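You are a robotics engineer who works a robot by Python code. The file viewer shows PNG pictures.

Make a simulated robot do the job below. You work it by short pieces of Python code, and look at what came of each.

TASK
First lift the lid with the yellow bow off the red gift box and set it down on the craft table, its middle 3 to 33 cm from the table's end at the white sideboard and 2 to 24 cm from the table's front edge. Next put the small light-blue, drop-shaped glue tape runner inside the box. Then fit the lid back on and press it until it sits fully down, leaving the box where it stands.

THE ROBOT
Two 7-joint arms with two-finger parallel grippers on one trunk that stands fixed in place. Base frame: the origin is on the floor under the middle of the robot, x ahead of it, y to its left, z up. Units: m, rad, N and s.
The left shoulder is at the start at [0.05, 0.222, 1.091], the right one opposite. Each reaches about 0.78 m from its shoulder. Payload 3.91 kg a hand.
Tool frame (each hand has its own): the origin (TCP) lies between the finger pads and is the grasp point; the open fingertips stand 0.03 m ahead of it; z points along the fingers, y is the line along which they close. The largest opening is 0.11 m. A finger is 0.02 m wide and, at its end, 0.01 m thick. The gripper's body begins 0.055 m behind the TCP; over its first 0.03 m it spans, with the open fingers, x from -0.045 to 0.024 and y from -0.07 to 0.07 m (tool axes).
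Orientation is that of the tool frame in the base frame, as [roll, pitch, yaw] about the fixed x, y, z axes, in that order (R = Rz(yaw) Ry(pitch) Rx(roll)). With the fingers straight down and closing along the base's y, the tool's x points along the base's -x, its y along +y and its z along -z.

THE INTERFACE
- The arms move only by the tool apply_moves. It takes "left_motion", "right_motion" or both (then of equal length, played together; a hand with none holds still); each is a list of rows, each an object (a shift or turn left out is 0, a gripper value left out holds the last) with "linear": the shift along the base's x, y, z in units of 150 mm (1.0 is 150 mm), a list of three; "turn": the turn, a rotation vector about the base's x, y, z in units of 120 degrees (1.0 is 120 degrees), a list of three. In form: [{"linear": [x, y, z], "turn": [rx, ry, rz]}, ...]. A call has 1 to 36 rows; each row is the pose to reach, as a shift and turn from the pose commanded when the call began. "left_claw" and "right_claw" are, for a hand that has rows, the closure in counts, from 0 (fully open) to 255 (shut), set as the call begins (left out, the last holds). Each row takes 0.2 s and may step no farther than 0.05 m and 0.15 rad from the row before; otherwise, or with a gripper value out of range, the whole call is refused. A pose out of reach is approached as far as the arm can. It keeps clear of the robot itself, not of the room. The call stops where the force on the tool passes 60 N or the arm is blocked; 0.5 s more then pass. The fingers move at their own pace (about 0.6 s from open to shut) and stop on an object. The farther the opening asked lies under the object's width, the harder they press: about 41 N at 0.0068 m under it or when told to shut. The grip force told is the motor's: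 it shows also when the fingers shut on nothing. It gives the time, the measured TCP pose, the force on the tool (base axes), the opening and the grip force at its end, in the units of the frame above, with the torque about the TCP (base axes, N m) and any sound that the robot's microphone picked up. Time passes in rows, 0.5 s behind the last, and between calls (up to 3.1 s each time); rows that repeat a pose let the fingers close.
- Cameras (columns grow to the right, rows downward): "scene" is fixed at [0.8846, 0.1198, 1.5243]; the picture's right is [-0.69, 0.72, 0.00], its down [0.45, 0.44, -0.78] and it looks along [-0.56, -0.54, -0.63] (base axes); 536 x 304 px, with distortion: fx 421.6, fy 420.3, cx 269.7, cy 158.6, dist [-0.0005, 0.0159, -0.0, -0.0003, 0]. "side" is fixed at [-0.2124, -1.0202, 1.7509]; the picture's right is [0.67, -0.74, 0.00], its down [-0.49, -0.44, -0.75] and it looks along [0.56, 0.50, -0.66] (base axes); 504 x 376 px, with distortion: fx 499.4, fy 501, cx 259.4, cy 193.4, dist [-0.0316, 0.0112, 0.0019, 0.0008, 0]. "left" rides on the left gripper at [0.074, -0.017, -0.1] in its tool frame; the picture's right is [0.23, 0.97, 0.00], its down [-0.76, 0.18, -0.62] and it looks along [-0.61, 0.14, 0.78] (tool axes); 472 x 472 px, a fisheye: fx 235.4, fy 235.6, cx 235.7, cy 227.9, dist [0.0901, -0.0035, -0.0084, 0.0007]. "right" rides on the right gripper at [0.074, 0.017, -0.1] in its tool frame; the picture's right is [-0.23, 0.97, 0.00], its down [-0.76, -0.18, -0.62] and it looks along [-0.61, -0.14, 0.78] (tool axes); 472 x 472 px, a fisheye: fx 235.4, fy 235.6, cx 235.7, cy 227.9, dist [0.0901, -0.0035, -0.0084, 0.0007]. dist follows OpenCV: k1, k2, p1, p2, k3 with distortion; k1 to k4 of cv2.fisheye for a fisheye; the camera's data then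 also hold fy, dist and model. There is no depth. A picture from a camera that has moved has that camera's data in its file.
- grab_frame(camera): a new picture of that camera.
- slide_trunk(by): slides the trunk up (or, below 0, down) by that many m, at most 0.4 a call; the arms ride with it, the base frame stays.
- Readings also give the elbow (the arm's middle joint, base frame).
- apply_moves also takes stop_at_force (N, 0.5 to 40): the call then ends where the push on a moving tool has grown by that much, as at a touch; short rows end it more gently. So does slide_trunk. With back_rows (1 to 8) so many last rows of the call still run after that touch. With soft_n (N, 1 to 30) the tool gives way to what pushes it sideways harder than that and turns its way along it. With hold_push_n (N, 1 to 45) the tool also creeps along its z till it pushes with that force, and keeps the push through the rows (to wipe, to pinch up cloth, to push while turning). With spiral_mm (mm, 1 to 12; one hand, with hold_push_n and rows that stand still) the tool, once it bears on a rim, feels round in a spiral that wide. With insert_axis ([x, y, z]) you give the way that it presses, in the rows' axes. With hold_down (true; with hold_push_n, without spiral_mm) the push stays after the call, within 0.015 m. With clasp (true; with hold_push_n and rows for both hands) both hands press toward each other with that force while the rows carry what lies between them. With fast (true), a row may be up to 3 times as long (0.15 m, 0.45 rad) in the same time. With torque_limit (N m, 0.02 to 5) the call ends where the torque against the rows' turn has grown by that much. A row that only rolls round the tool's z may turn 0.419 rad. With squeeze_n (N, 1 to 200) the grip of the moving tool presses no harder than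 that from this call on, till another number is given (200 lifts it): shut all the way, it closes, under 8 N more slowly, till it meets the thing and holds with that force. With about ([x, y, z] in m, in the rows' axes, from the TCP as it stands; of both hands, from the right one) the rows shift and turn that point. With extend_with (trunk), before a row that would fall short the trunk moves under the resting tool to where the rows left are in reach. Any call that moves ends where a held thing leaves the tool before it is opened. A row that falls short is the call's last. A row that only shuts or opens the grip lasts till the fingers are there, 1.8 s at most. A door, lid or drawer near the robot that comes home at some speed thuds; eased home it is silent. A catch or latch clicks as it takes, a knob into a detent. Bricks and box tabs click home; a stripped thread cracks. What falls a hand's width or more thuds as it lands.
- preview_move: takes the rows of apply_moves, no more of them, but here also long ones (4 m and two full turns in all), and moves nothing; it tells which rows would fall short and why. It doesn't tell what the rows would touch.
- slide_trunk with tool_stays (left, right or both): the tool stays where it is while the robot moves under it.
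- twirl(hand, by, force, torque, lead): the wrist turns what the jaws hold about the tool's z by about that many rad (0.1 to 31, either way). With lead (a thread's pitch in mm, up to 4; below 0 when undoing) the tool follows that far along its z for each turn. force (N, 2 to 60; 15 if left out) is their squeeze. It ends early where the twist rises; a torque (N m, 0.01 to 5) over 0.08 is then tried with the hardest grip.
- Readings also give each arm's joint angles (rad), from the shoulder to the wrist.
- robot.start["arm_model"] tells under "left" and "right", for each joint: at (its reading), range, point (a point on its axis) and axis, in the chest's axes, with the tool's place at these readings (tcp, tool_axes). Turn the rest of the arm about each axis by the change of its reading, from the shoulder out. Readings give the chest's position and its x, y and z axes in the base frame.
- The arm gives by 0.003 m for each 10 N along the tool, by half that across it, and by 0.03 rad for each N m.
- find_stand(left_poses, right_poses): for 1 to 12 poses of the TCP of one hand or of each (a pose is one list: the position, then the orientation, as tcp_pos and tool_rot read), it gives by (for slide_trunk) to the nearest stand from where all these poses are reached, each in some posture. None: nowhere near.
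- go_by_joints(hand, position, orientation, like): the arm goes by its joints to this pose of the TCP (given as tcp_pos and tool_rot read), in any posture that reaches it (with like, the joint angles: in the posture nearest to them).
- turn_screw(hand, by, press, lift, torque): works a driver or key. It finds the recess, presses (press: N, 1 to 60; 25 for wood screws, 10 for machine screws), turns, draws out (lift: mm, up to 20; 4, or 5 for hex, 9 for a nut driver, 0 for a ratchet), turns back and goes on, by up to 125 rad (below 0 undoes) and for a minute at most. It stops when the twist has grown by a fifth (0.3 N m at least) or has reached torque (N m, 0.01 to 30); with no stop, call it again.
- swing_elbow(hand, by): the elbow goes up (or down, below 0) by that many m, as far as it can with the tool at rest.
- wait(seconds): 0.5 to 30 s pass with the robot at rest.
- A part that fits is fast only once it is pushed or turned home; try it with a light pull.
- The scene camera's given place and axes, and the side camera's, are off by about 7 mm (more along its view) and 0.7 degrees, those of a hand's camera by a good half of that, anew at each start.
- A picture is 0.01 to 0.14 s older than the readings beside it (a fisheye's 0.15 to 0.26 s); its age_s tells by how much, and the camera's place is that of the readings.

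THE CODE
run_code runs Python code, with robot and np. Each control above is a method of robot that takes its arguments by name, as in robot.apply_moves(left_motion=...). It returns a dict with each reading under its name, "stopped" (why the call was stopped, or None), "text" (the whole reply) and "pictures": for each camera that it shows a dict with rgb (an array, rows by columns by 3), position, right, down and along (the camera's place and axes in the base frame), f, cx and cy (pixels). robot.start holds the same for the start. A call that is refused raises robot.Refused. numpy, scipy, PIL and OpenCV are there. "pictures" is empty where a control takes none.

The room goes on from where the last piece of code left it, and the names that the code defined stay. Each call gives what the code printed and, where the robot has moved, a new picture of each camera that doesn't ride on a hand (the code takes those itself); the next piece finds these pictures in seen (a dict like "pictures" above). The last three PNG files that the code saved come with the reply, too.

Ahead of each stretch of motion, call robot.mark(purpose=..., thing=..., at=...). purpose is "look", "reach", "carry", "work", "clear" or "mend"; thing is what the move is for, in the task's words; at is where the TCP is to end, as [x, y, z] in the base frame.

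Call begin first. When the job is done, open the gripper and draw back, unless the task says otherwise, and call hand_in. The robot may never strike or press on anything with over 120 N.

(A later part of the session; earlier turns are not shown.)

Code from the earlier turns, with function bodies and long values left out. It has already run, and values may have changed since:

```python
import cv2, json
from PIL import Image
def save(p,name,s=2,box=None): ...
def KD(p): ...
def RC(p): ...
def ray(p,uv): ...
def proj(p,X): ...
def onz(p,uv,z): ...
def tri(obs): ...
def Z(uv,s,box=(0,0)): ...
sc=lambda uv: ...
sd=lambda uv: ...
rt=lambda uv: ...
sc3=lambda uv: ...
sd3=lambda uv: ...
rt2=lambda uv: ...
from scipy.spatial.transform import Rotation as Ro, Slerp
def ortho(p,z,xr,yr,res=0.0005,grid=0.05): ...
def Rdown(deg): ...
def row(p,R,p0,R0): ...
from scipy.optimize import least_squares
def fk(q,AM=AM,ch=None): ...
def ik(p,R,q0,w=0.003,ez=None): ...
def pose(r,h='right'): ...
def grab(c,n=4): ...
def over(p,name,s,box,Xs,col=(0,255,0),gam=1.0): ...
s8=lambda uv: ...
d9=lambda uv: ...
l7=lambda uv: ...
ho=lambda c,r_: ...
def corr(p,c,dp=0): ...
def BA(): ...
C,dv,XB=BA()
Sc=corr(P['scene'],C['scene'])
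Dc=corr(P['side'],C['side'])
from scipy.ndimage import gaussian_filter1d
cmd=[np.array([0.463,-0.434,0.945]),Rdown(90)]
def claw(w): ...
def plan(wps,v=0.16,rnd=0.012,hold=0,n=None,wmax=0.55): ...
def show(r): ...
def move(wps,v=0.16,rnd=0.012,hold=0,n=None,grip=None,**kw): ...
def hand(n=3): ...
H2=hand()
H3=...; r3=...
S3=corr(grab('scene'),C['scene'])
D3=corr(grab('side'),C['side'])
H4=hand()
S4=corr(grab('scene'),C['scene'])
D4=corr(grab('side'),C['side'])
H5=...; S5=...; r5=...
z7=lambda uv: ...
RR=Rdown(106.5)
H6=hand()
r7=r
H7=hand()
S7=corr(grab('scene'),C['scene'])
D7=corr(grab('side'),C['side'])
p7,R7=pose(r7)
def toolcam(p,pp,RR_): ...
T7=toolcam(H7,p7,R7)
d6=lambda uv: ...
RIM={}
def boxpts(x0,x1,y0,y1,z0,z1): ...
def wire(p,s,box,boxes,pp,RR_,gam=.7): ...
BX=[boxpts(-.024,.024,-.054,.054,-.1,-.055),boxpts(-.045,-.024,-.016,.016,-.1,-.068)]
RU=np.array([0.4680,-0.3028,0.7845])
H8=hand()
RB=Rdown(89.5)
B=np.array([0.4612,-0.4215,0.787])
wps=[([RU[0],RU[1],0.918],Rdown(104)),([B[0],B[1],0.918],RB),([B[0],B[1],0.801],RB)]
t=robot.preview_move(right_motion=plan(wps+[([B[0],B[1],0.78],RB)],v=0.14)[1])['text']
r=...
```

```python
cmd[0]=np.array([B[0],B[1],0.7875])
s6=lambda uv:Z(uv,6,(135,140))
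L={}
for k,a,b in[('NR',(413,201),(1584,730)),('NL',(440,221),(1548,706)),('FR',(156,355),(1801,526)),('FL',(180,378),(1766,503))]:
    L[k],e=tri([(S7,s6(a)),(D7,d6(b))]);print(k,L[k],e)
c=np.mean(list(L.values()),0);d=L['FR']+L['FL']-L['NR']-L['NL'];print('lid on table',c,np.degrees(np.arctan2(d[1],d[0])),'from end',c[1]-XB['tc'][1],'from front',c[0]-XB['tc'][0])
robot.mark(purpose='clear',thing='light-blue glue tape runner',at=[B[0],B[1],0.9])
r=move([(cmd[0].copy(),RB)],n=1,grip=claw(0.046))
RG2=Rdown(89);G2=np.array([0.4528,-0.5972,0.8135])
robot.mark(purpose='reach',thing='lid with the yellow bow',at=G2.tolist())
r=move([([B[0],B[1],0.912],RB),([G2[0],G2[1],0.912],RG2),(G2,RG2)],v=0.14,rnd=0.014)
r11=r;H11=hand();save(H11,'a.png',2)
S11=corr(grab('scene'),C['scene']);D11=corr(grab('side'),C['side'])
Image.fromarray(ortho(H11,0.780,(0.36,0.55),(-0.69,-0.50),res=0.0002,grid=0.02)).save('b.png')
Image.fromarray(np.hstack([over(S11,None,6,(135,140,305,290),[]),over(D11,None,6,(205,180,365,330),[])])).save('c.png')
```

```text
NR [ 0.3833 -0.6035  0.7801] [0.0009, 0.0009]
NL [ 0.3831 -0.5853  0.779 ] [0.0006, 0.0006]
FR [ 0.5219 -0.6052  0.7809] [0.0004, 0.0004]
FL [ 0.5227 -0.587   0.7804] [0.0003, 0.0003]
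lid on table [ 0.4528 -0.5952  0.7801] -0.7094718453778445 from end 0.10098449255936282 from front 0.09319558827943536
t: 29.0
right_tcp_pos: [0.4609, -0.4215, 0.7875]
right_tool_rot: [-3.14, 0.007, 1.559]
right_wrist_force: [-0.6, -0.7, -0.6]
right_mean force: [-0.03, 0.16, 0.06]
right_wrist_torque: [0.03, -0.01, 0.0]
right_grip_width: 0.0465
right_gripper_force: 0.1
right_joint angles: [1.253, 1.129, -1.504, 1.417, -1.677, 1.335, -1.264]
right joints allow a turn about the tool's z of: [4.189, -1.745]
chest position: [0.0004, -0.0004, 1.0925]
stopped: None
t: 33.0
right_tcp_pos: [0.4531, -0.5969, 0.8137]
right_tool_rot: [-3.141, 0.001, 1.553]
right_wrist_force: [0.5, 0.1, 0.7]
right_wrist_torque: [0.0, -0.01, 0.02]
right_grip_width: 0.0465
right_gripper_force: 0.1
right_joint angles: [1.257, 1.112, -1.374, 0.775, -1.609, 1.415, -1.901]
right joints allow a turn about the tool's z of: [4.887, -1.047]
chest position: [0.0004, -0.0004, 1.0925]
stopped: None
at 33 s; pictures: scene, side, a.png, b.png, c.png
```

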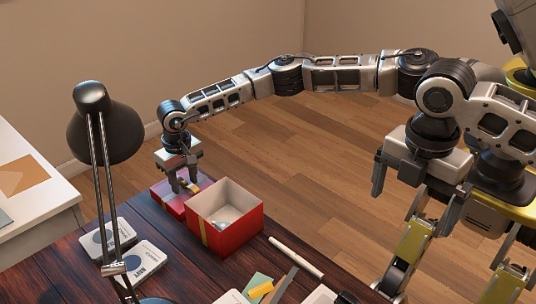

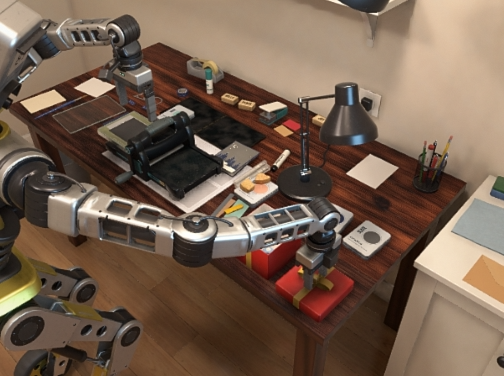

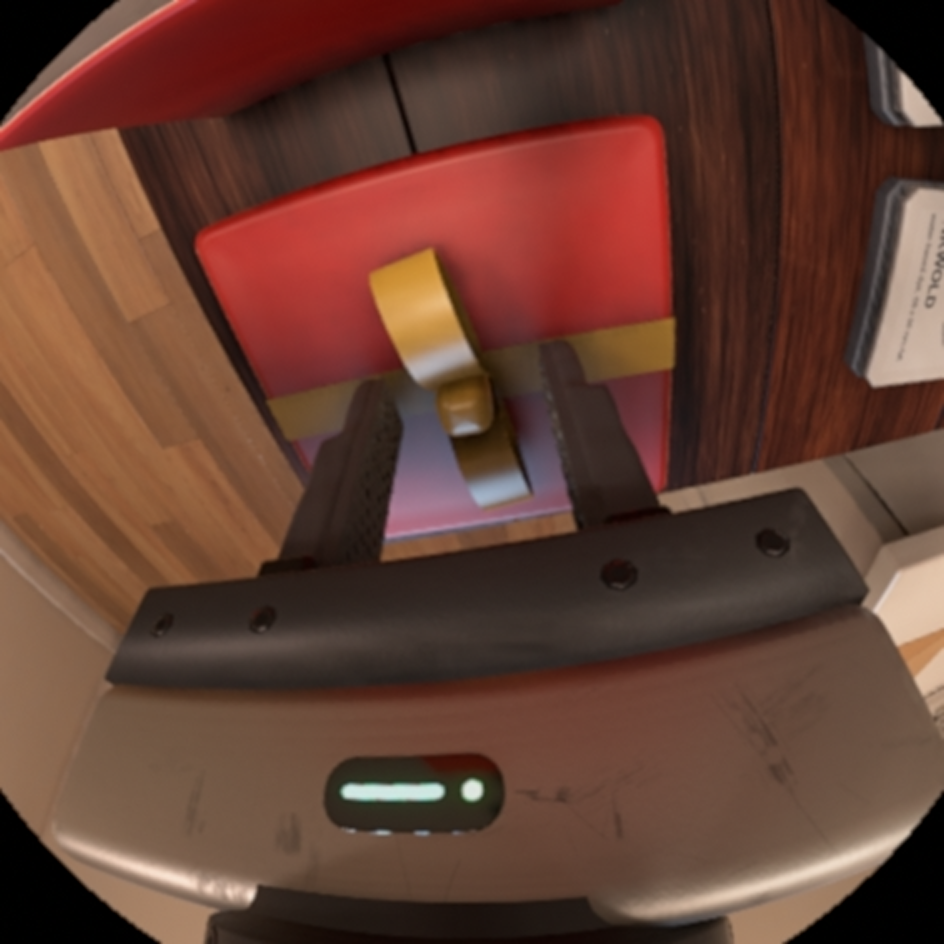

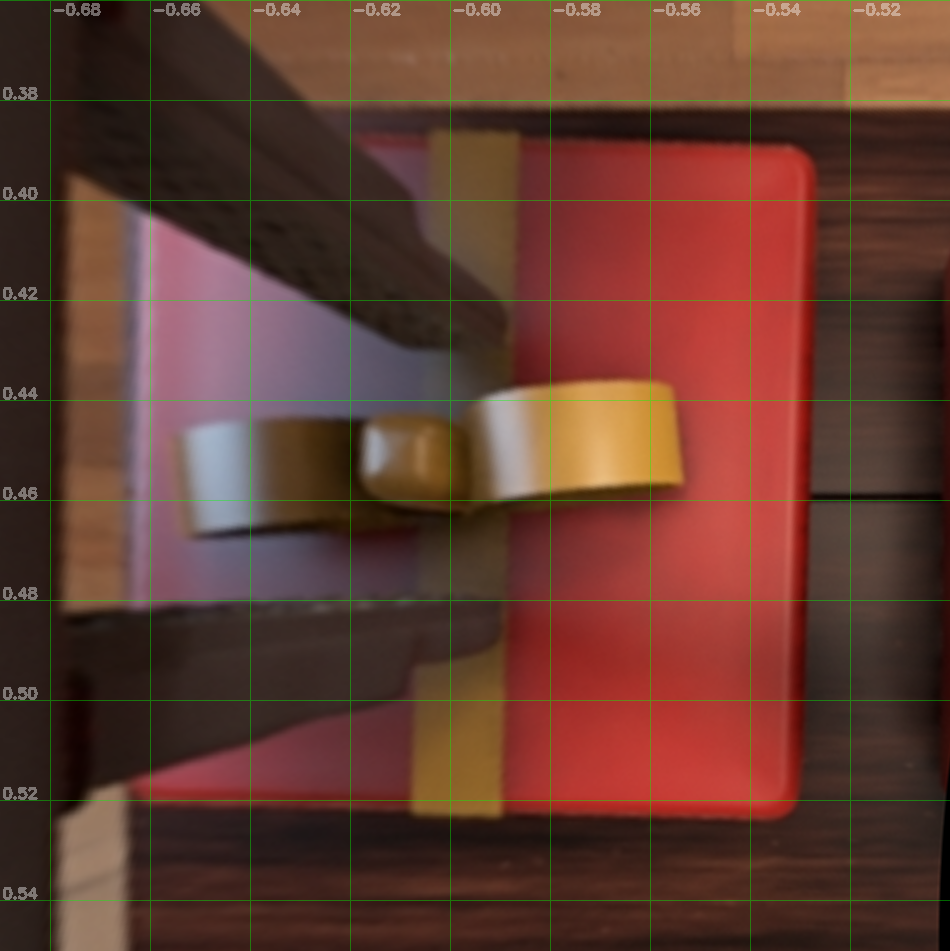

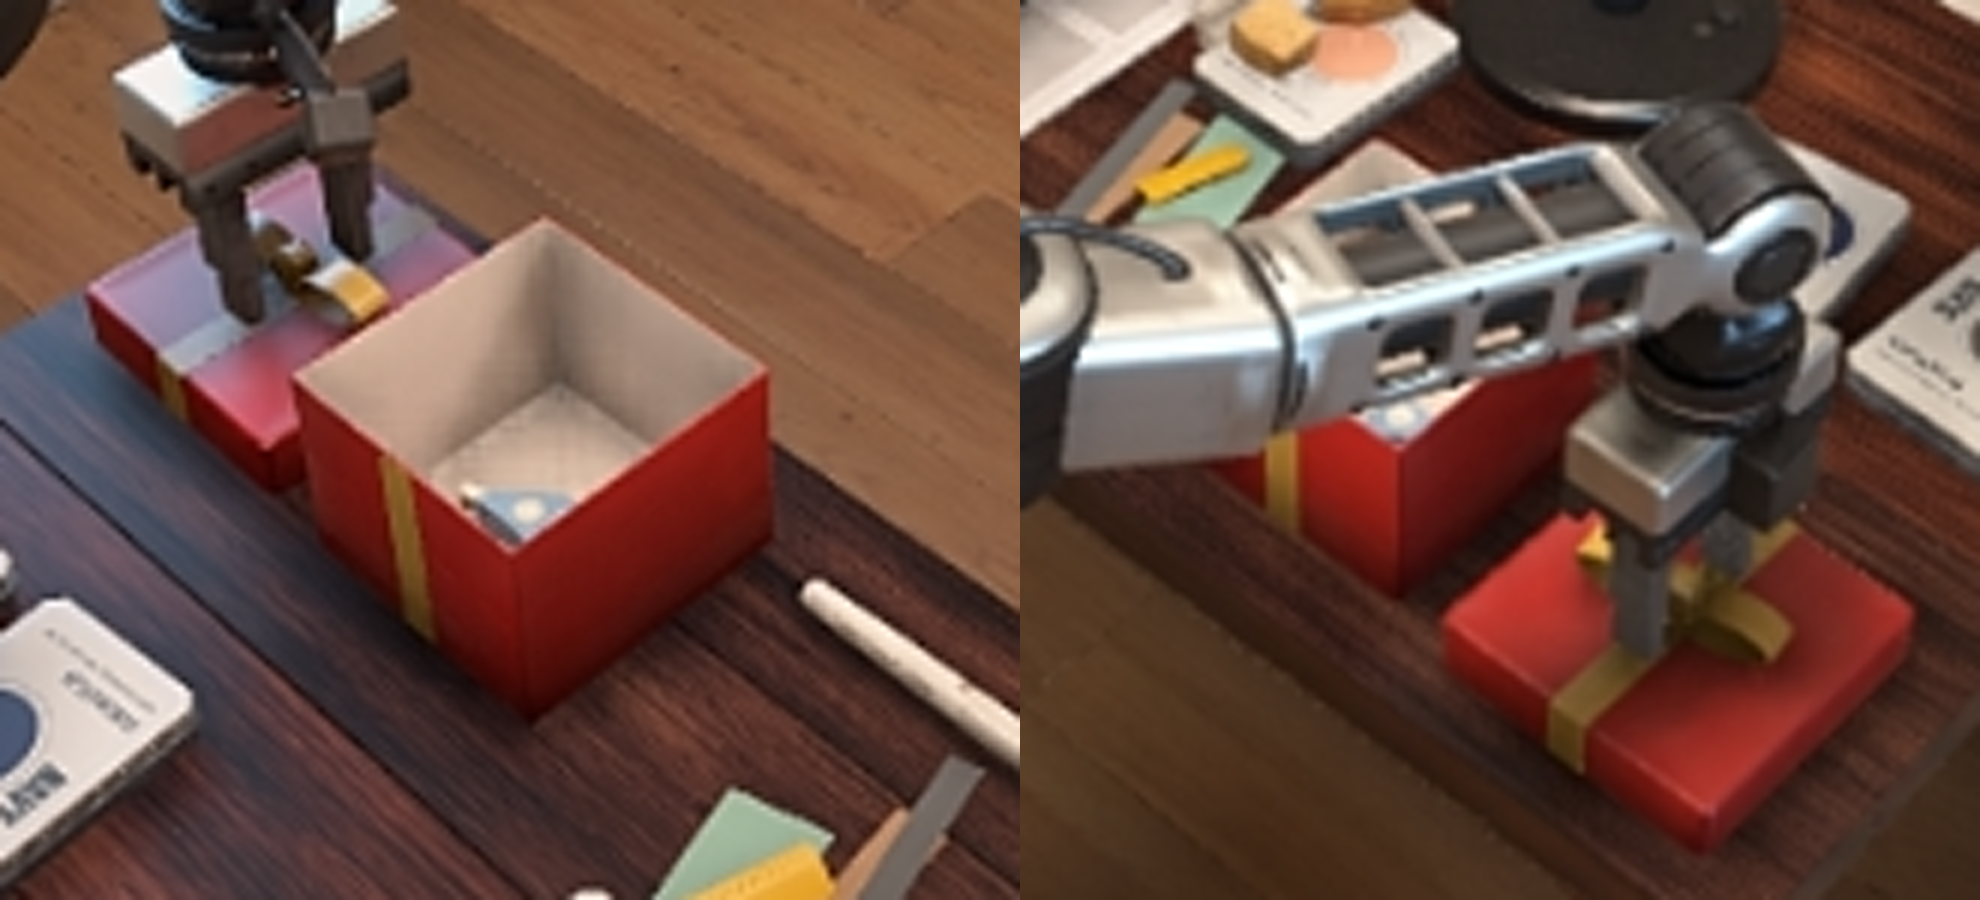

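```python
r=move([(G2,RG2)],n=1,hold=1,grip=255,squeeze_n=30)
r12=r;H12=hand()
from scipy.ndimage import map_coordinates
TC=dict(toolcam(H3,*pose(r3)));TC['position']=np.array([0.0718,0.0178,-0.0987])
def tc(h): q=dict(TC);q['rgb']=h['rgb'];return q
def edgefit(views,x0,free=(0,1,2,3,4,5),its=(5,2.5,1.8)):
    x=np.array(x0,float)
    T=lambda x,Pn:Ro.from_rotvec(x[3:6]).apply(Pn)+x[:3]
    for w in its:
        data=[]
        for p,Rb,segs in views:
            im=p['rgb'].astype(float);Pn=[];Pd=[]
            for a,b in segs:
                a=np.array(a);b=np.array(b);n=max(3,int(np.linalg.norm(b-a)/0.002))
                for s in np.linspace(0,1,n): Pn.append(a+(b-a)*s);Pd.append((b-a)/np.linalg.norm(b-a))
            Pn=Rb.apply(np.array(Pn));Pd=Rb.apply(np.array(Pd))
            uv=proj(p,T(x,Pn));t=proj(p,T(x,Pn+Pd*1e-4))-uv;t/=np.linalg.norm(t,axis=1)[:,None];nr=np.c_[-t[:,1],t[:,0]]
            o=np.arange(-w-1.5,w+1.51,0.1);S=uv[:,None]+o[None,:,None]*nr[:,None]
            pr=np.stack([map_coordinates(im[...,c],[S[...,1],S[...,0]],order=3,mode='nearest') for c in range(3)],-1)
            g=np.linalg.norm(gaussian_filter1d(pr,5,axis=1,order=1),axis=2);g[:,np.abs(o)>w]=0
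            k=g.argmax(1);data.append((p,Pn,uv+o[k][:,None]*nr,nr))
        def f(y):
            xx=x.copy();xx[list(free)]=y
            return np.concatenate([((proj(p,T(xx,Pn))-m)*nr).sum(1) for p,Pn,m,nr in data])
        s=least_squares(f,x[list(free)],loss='cauchy',f_scale=0.4,x_scale=0.001);x[list(free)]=s.x
    return x,np.median(np.abs(s.fun)),data
h=0.0675;e=-0.0008;w_=0.0092
SEG_H=[((-h,.015,e),(-h,.058,e)),((-h,-.015,e),(-h,-.028,e)),((h,.015,e),(h,.058,e)),((h,-.015,e),(h,-.055,e)),((-.058,h+.0008,e-.003),(.058,h+.0008,e-.003)),((-.018,-h,e),(0.0,-h,e)),
((-.062,w_,.0004),(-.04,w_,.0004)),((-.062,-w_,.0004),(-.05,-w_,.0004)),((.062,w_,.0004),(.038,w_,.0004)),((.062,-w_,.0004),(.042,-w_,.0004))]
Rb=Rdown(90).inv()
FT={}
for nme,hh,yaw in[('H2',H2,3),('H3',H3,3.6),('H4',H4,3.8),('H5',H5,4.3),('H6',H6,4.3),('H11',H11,0),('H12',H12,0)]:
    x,m,dat=edgefit([(tc(hh),Rb,SEG_H)],[0,0,0.033,0,0,np.radians(yaw)]);FT[nme]=x
    print(nme,x[:3]*1000,np.degrees(x[3:]),round(m,3))
def drawfit(d,s,box):
    a=over(d[0],None,s,box,[])
    for u,v in d[2]: cv2.circle(a,(int(round((u-box[0]+.5)*s-.5)),int(round((v-box[1]+.5)*s-.5))),1,(0,255,0),-1)
    return a
Image.fromarray(drawfit(dat[0],4,(80,40,360,290))).save('a.png')
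```

```text
t: 34.9
right_tcp_pos: [0.4518, -0.5972, 0.8139]
right_tool_rot: [-3.139, 0.001, 1.553]
right_wrist_force: [-0.6, 0.4, -0.4]
right_mean force: [-0.15, -0.23, -0.16]
right_wrist_torque: [0.01, 0.02, 0.0]
right_grip_width: 0.0165
right_gripper_force: 24.0
right_joint angles: [1.257, 1.114, -1.374, 0.775, -1.609, 1.415, -1.902]
right joints allow a turn about the tool's z of: [4.887, -1.047]
chest position: [0.0004, -0.0004, 1.0925]
stopped: None
H2 [ 1.1734 -1.0237 32.8549] [-0.2702  0.1427  3.118 ] 0.126
H3 [ 1.5907  0.0764 30.6382] [-0.5375  0.1748  3.6307] 0.107
H4 [ 1.529   0.1243 30.6438] [-0.638   0.1276  3.8792] 0.188
H5 [-2.0801  2.7607 35.5934] [ 0.9376 -1.0583  4.8955] 0.197
H6 [-2.2333  2.8812 35.9233] [ 1.073  -1.1154  5.002 ] 0.192
H11 [ 0.1797 -0.3077 33.2242] [-0.0496  0.5174  0.3202] 0.188
H12 [ 0.5149 -0.0838 31.343 ] [-0.3415  0.5655  1.8858] 0.196
at 35 s; pictures: scene, side, a.png
```

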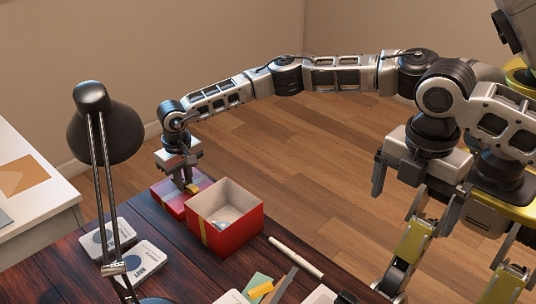

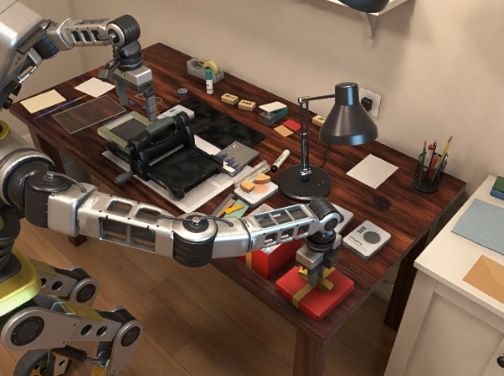

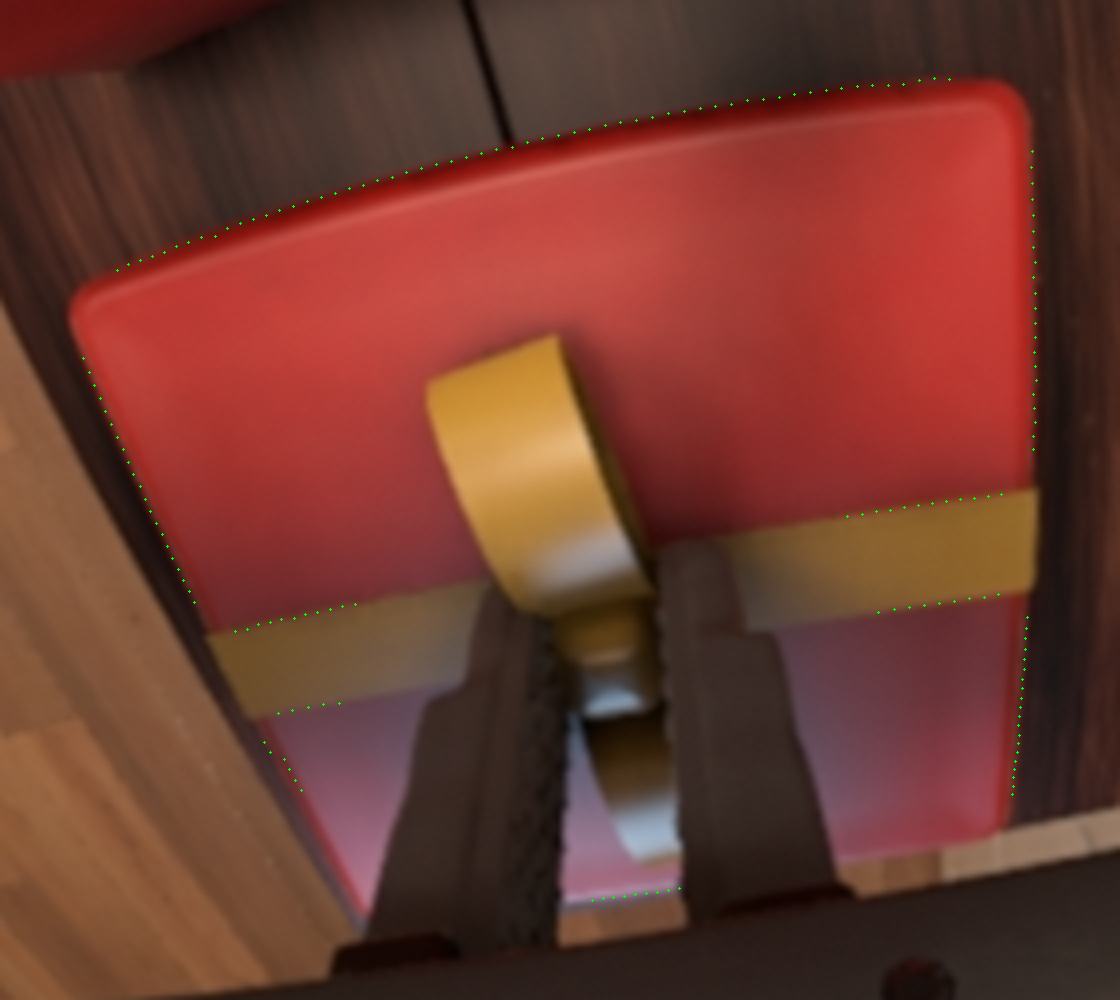

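```python
F0=np.array([0.4614,-0.4298,0.8837]);RF=Rdown(92.3)
robot.mark(purpose='carry',thing='lid with the yellow bow',at=F0.tolist())
r=move([([G2[0],G2[1],0.940],Rdown(89.5)),([F0[0],F0[1],0.946],RF),([F0[0],F0[1],0.921],RF)],v=0.13,rnd=0.011,hold=1)
r13=r;H13=hand();S13=corr(grab('scene'),C['scene']);D13=corr(grab('side'),C['side'])
for yaw in(2,3.5,5):
    x,m,dat=edgefit([(tc(H13),Rb,SEG_H)],[0.0005,0,0.031,0,0,np.radians(yaw)]);print(x[:3]*1000,np.degrees(x[3:]),round(m,3))
Image.fromarray(drawfit(dat[0],4,(80,40,360,290))).save('c.png')
Image.fromarray(np.hstack([over(s,None,8,(170,145,280,270),[]) for s in(S4,S13)])).save('a.png')
Image.fromarray(np.hstack([over(s,None,8,(215,175,320,290),[]) for s in(D4,D13)])).save('b.png')
```

```text
t: 38.5
right_tcp_pos: [0.4621, -0.43, 0.9212]
right_tool_rot: [3.138, -0.003, 1.611]
right_wrist_force: [0.7, -0.1, 0.5]
right_wrist_torque: [0.02, 0.01, -0.03]
right_grip_width: 0.0164
right_gripper_force: 24.5
right_joint angles: [1.473, 1.187, -1.374, 1.473, -1.616, 1.67, -1.328]
right joints allow a turn about the tool's z of: [4.189, -1.571]
chest position: [0.0004, -0.0004, 1.092]
stopped: None
[ 0.7046 -0.0204 31.5102] [-0.5584  0.3554  2.0643] 0.202
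[ 0.7057 -0.024  31.5106] [-0.5655  0.3584  2.0646] 0.205
[ 0.7057 -0.0343 31.5027] [-0.5777  0.35    2.0678] 0.202
at 39 s; pictures: scene, side, c.png, a.png, b.png
```

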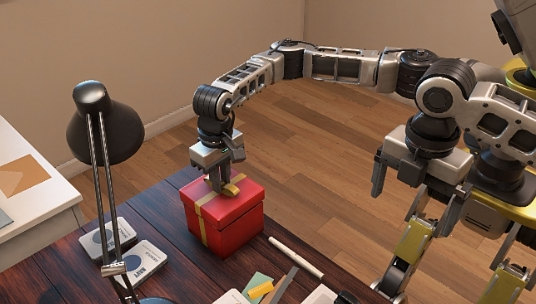

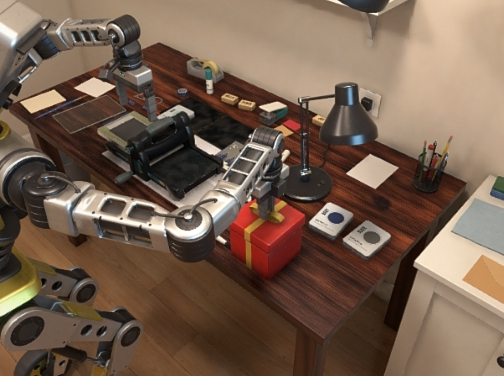

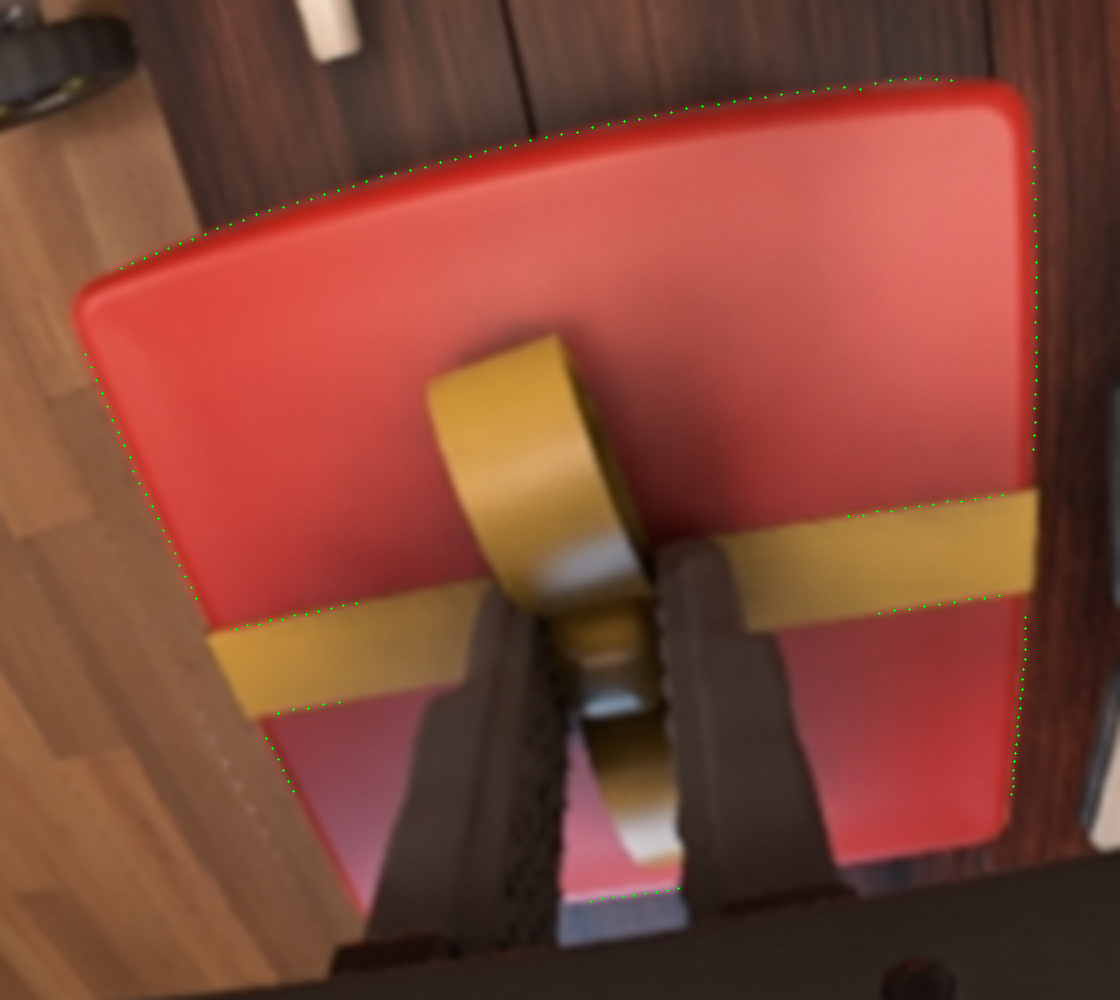

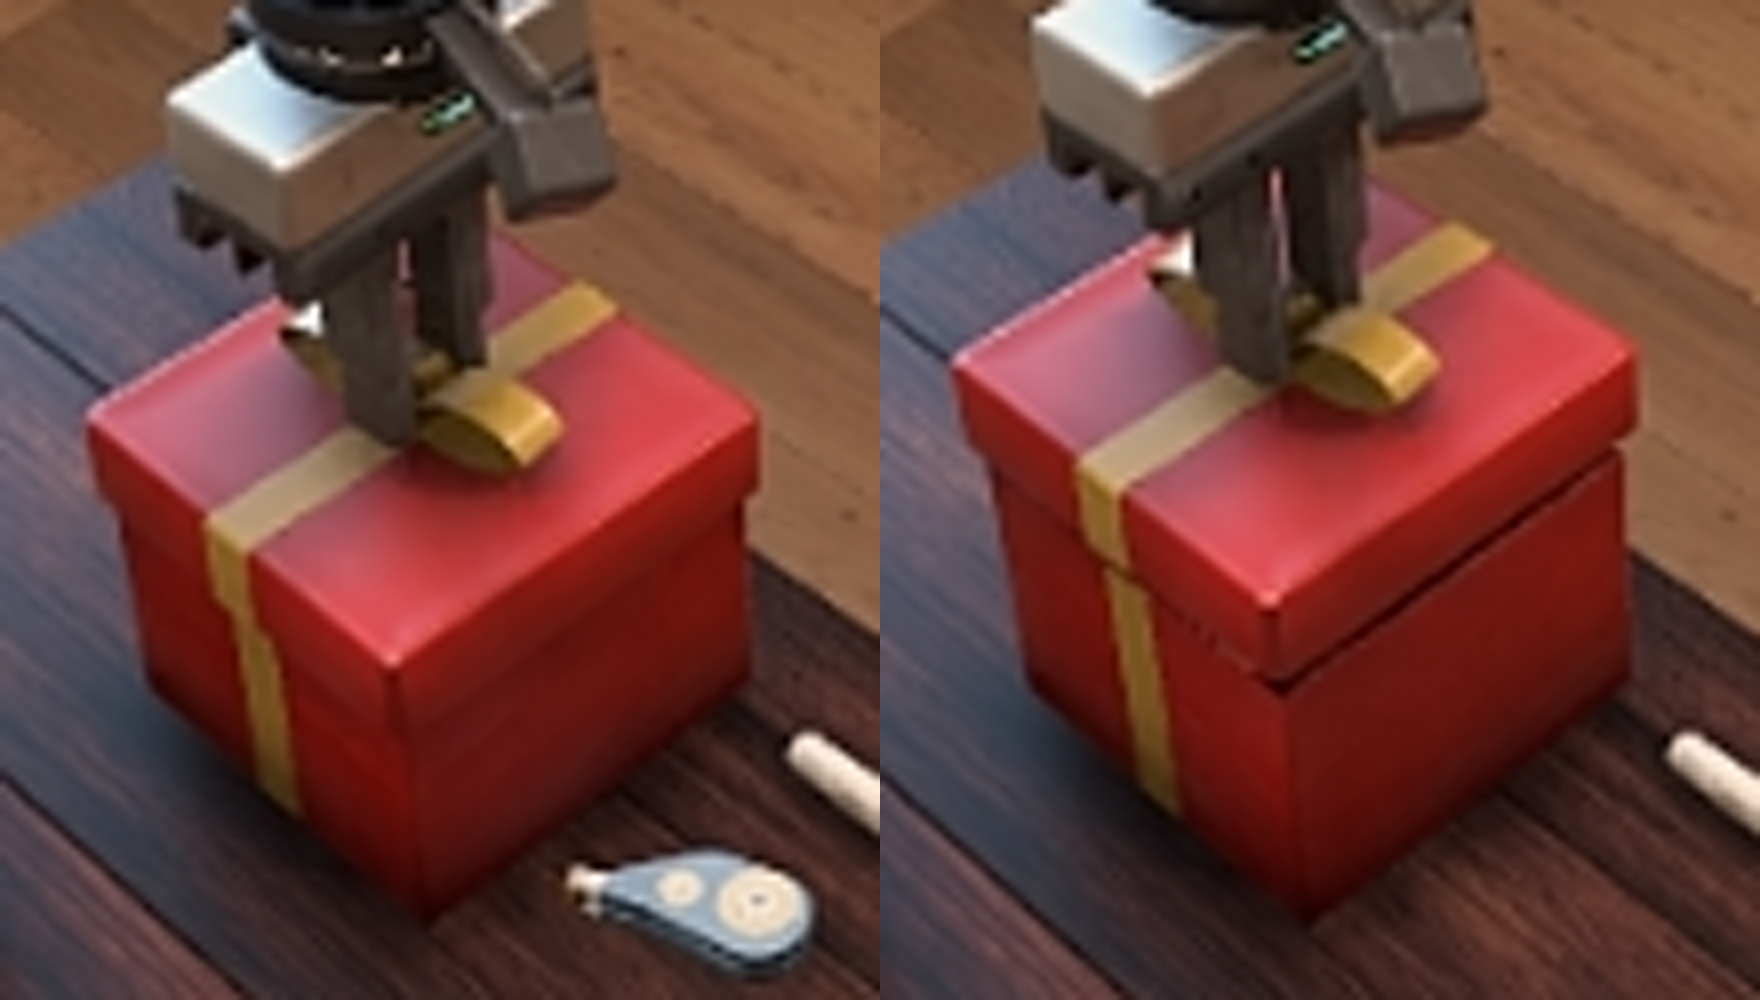

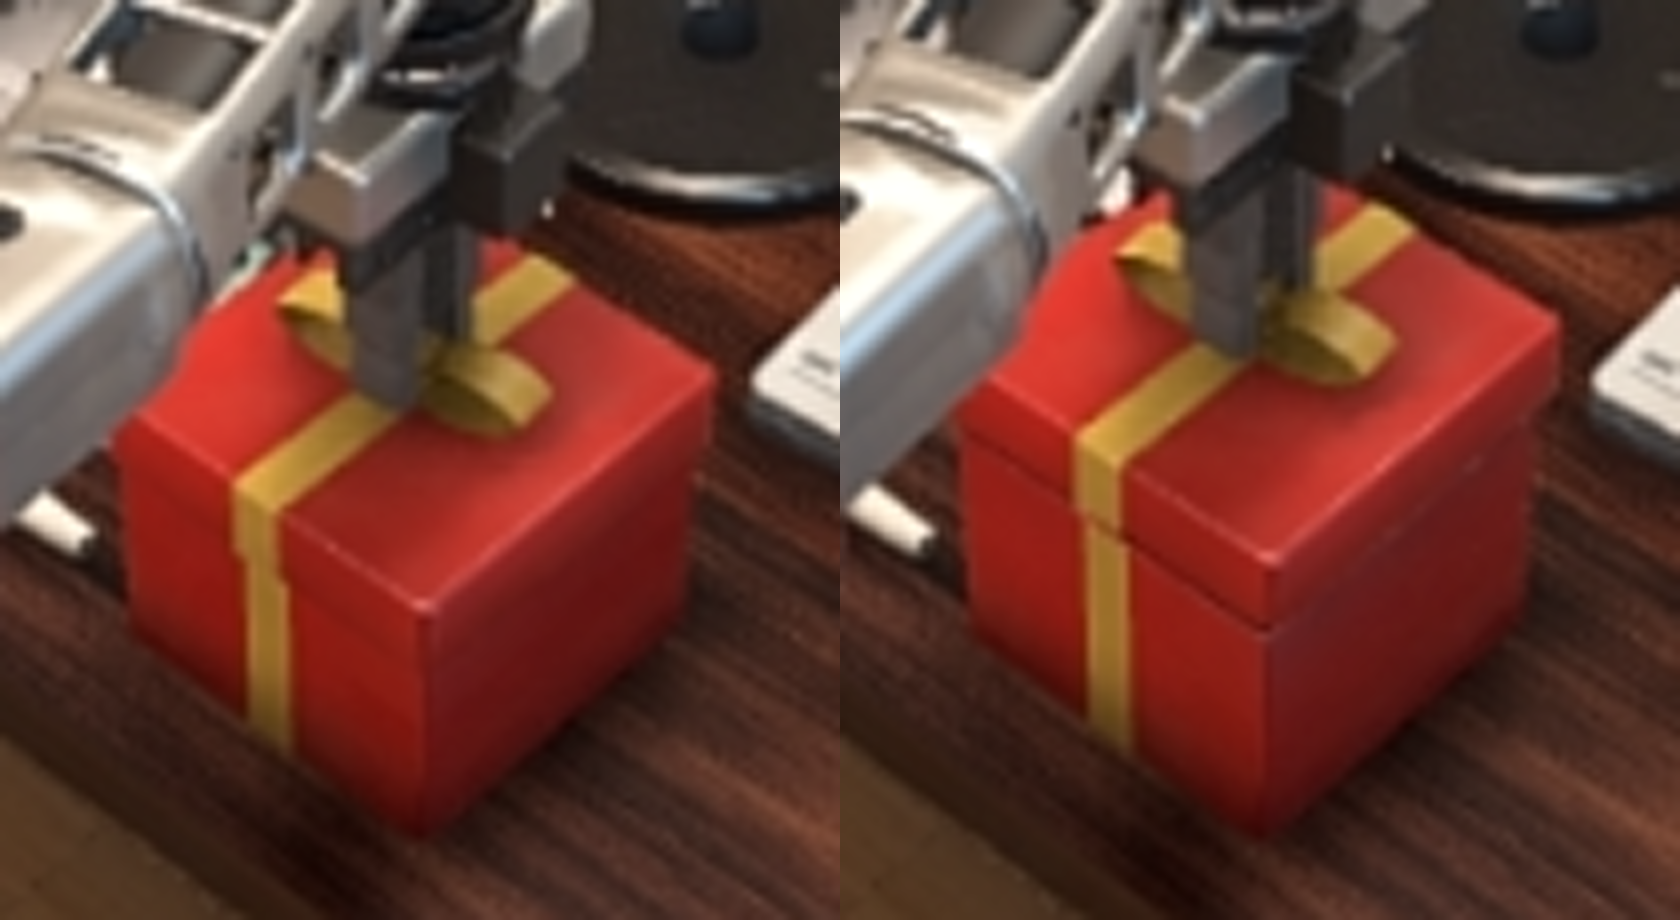

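```python
I=Ro.identity();hc=0.0667;hb=0.0642
def rib(x0,x1): return [((x0,s*w_,.0004),(x1,s*w_,.0004)) for s in(1,-1)]
def ribv(x,z0,z1): return [((x,s*w_,z0),(x,s*w_,z1)) for s in(1,-1)]
LS=rib(-.063,-.035)+rib(.03,.063)+ribv(.069,-.005,-.025)+[((-h,.015,e),(-h,.06,e)),((.015,-h,e),(.06,-h,e)),((hc,-hc,-.006),(hc,-hc,-.025)),((-hc,hc,-.006),(-hc,hc,-.025)),((.0688,-.006,0),(.0688,.006,0)),((-.0688,-.006,0),(-.0688,.006,0))]
LD=rib(-.063,-.028)+rib(.042,.063)+ribv(-.069,-.005,-.025)+[((h,-.015,e),(h,-.06,e)),((hc,-hc,-.006),(hc,-hc,-.025)),((.0688,-.006,0),(.0688,.006,0)),((-.0688,-.006,0),(-.0688,.006,0))]
BS=ribv(.0655,.012,.058)+[((hb,-hb,.015),(hb,-hb,.06)),((-hb,hb,.008),(-hb,hb,.06))]
BD=ribv(-.0655,.012,.058)+[((hb,-hb,.015),(hb,-hb,.06)),((-hb,hb,.008),(-hb,hb,.06))]
def both(S,D,z,n=''):
    xl,m,dl=edgefit([(S,I,LS),(D,I,LD)],[.4614,-.4293,z,0,0,-0.005],its=(2.2,1.5,1.2))
    xb,mb,db=edgefit([(S,I,BS),(D,I,BD)],[.4614,-.4293,.75,0,0,-0.005],free=(0,1,5),its=(2.2,1.5,1.2))
    print(n,'lid',(xl[:3]*1000).round(1),np.degrees(xl[3:]).round(2),round(m,2),'box',(xb[:2]*1000).round(1),np.degrees(xb[5]).round(2),round(mb,2));return xl,xb,dl,db
both(Sc,Dc,.850,'start');both(S3,D3,.850,'grip');both(S4,D4,.864,'up14');o=both(S13,D13,.887,'hover')
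Image.fromarray(np.hstack([drawfit(o[2][0],8,(170,145,280,270)),drawfit(o[2][1],8,(215,170,320,295))])).save('a.png')
```

```text
start lid [ 461.  -429.5  851. ] [-0.41 -0.25 -0.31] 0.1 box [ 461.1 -429. ] 0.16 0.1
grip lid [ 461.8 -429.2  851.1] [-0.55 -0.65 -1.04] 0.1 box [ 461.5 -428.7] 0.05 0.1
up14 lid [ 462.1 -429.   865.6] [-0.72 -0.73 -1.23] 0.11 box [ 462.2 -428.1] -0.23 0.1
hover lid [ 461.5 -430.   887.6] [-0.12 -0.72 -0.33] 0.11 box [ 461.7 -428.7] -0.32 0.1
at 39 s; pictures: a.png
```

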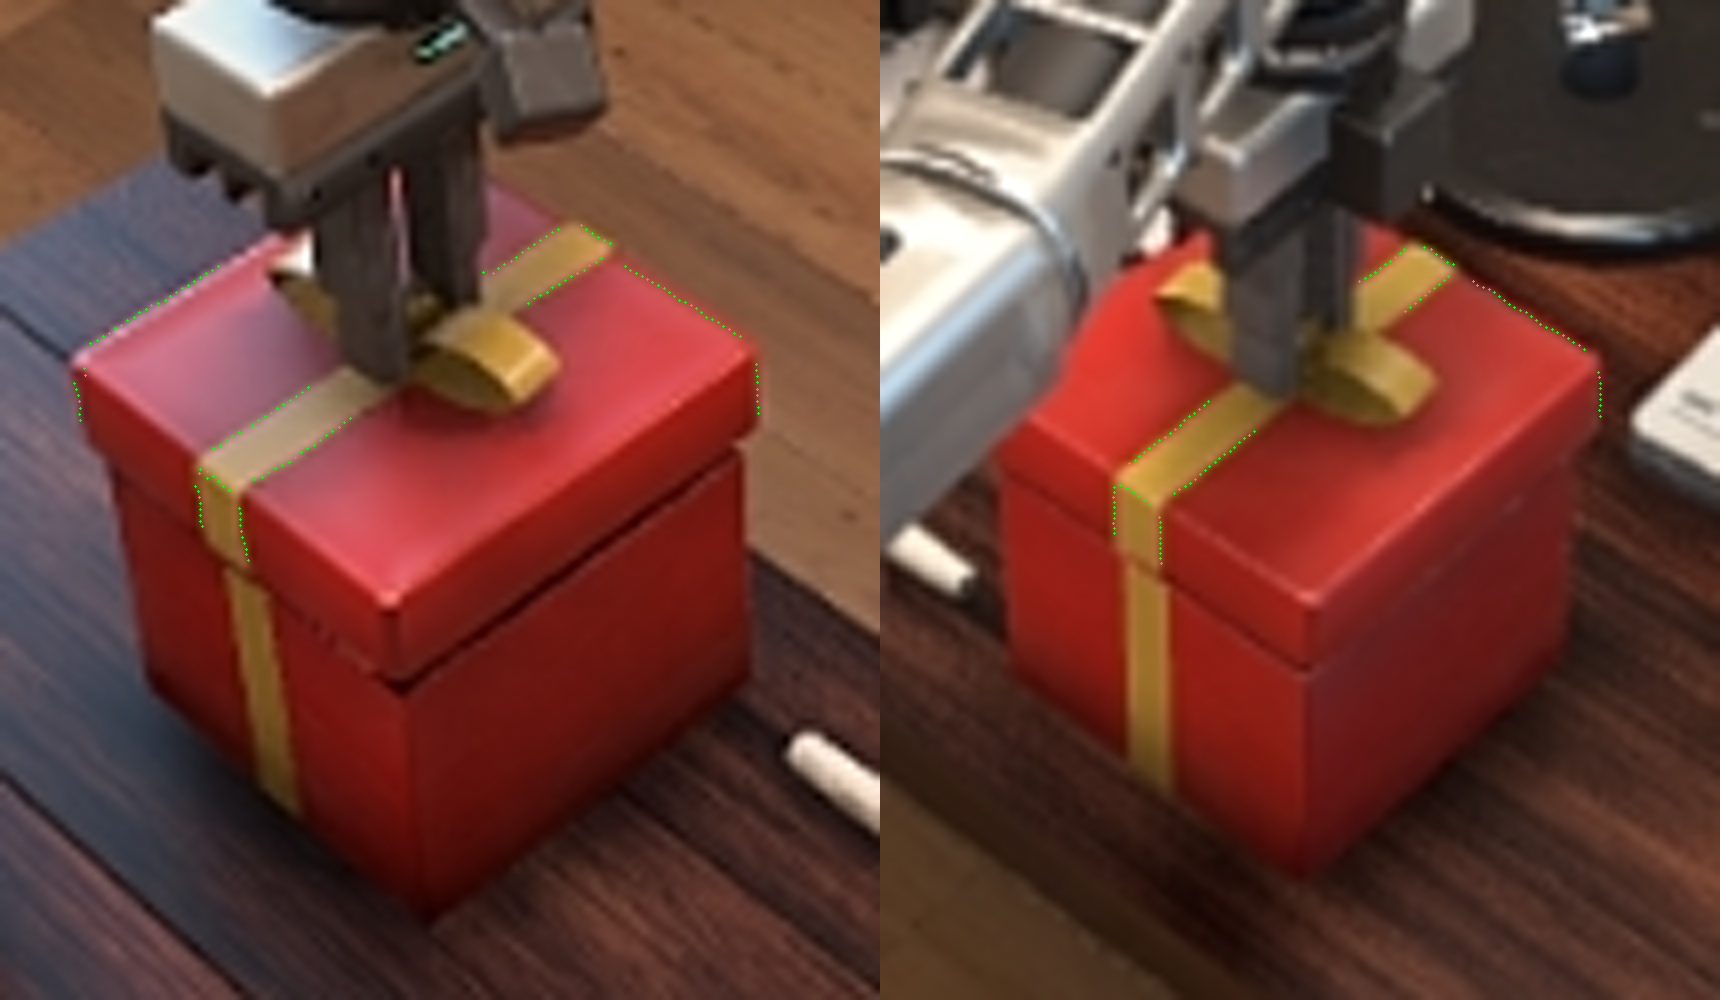

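```python
RF2=Ro.from_rotvec(np.radians([-0.15,0.35,0]))*Rdown(91.9);F1=F0+[0,0.0007,0]
r=move([([F1[0],F1[1],0.917],RF2),([F1[0],F1[1],0.880],RF2)],n=15,rnd=0,stop_at_force=4)
r14=r;H14=hand();S14=corr(grab('scene'),C['scene']);D14=corr(grab('side'),C['side'])
o=both(S14,D14,pose(r)[0][2]-0.0333,'down')
Image.fromarray(np.hstack([over(s,None,8,(170,145,280,270),[]) for s in(S3,S14)])).save('a.png')
Image.fromarray(np.hstack([over(s,None,8,(215,175,320,290),[]) for s in(D3,D14)])).save('b.png')
```

```text
t: 42.0
right_tcp_pos: [0.4603, -0.4296, 0.884]
right_tool_rot: [-3.138, 0.003, 1.603]
right_wrist_force: [1.0, 0.5, 1.2]
right_wrist_torque: [0.02, 0.0, -0.01]
right_grip_width: 0.0164
right_gripper_force: 24.1
right_joint angles: [1.4, 1.182, -1.395, 1.471, -1.639, 1.587, -1.318]
right joints allow a turn about the tool's z of: [4.189, -1.571]
chest position: [0.0004, -0.0003, 1.0919]
stopped in row 15 (right hand): the force on the tool changed by as much as was asked; the commanded pose now lies on the row's line, as far along as the tool got
stopped: stopped in row 15 (right hand): the force on the tool changed by as much as was asked; the commanded pose now lies on the row's line, as far along as the tool got
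down lid [ 461.7 -429.1  850.8] [-0.7  -0.32 -0.89] 0.11 box [ 462.  -428.4] -0.22 0.1
at 42 s; pictures: scene, side, a.png, b.png
```

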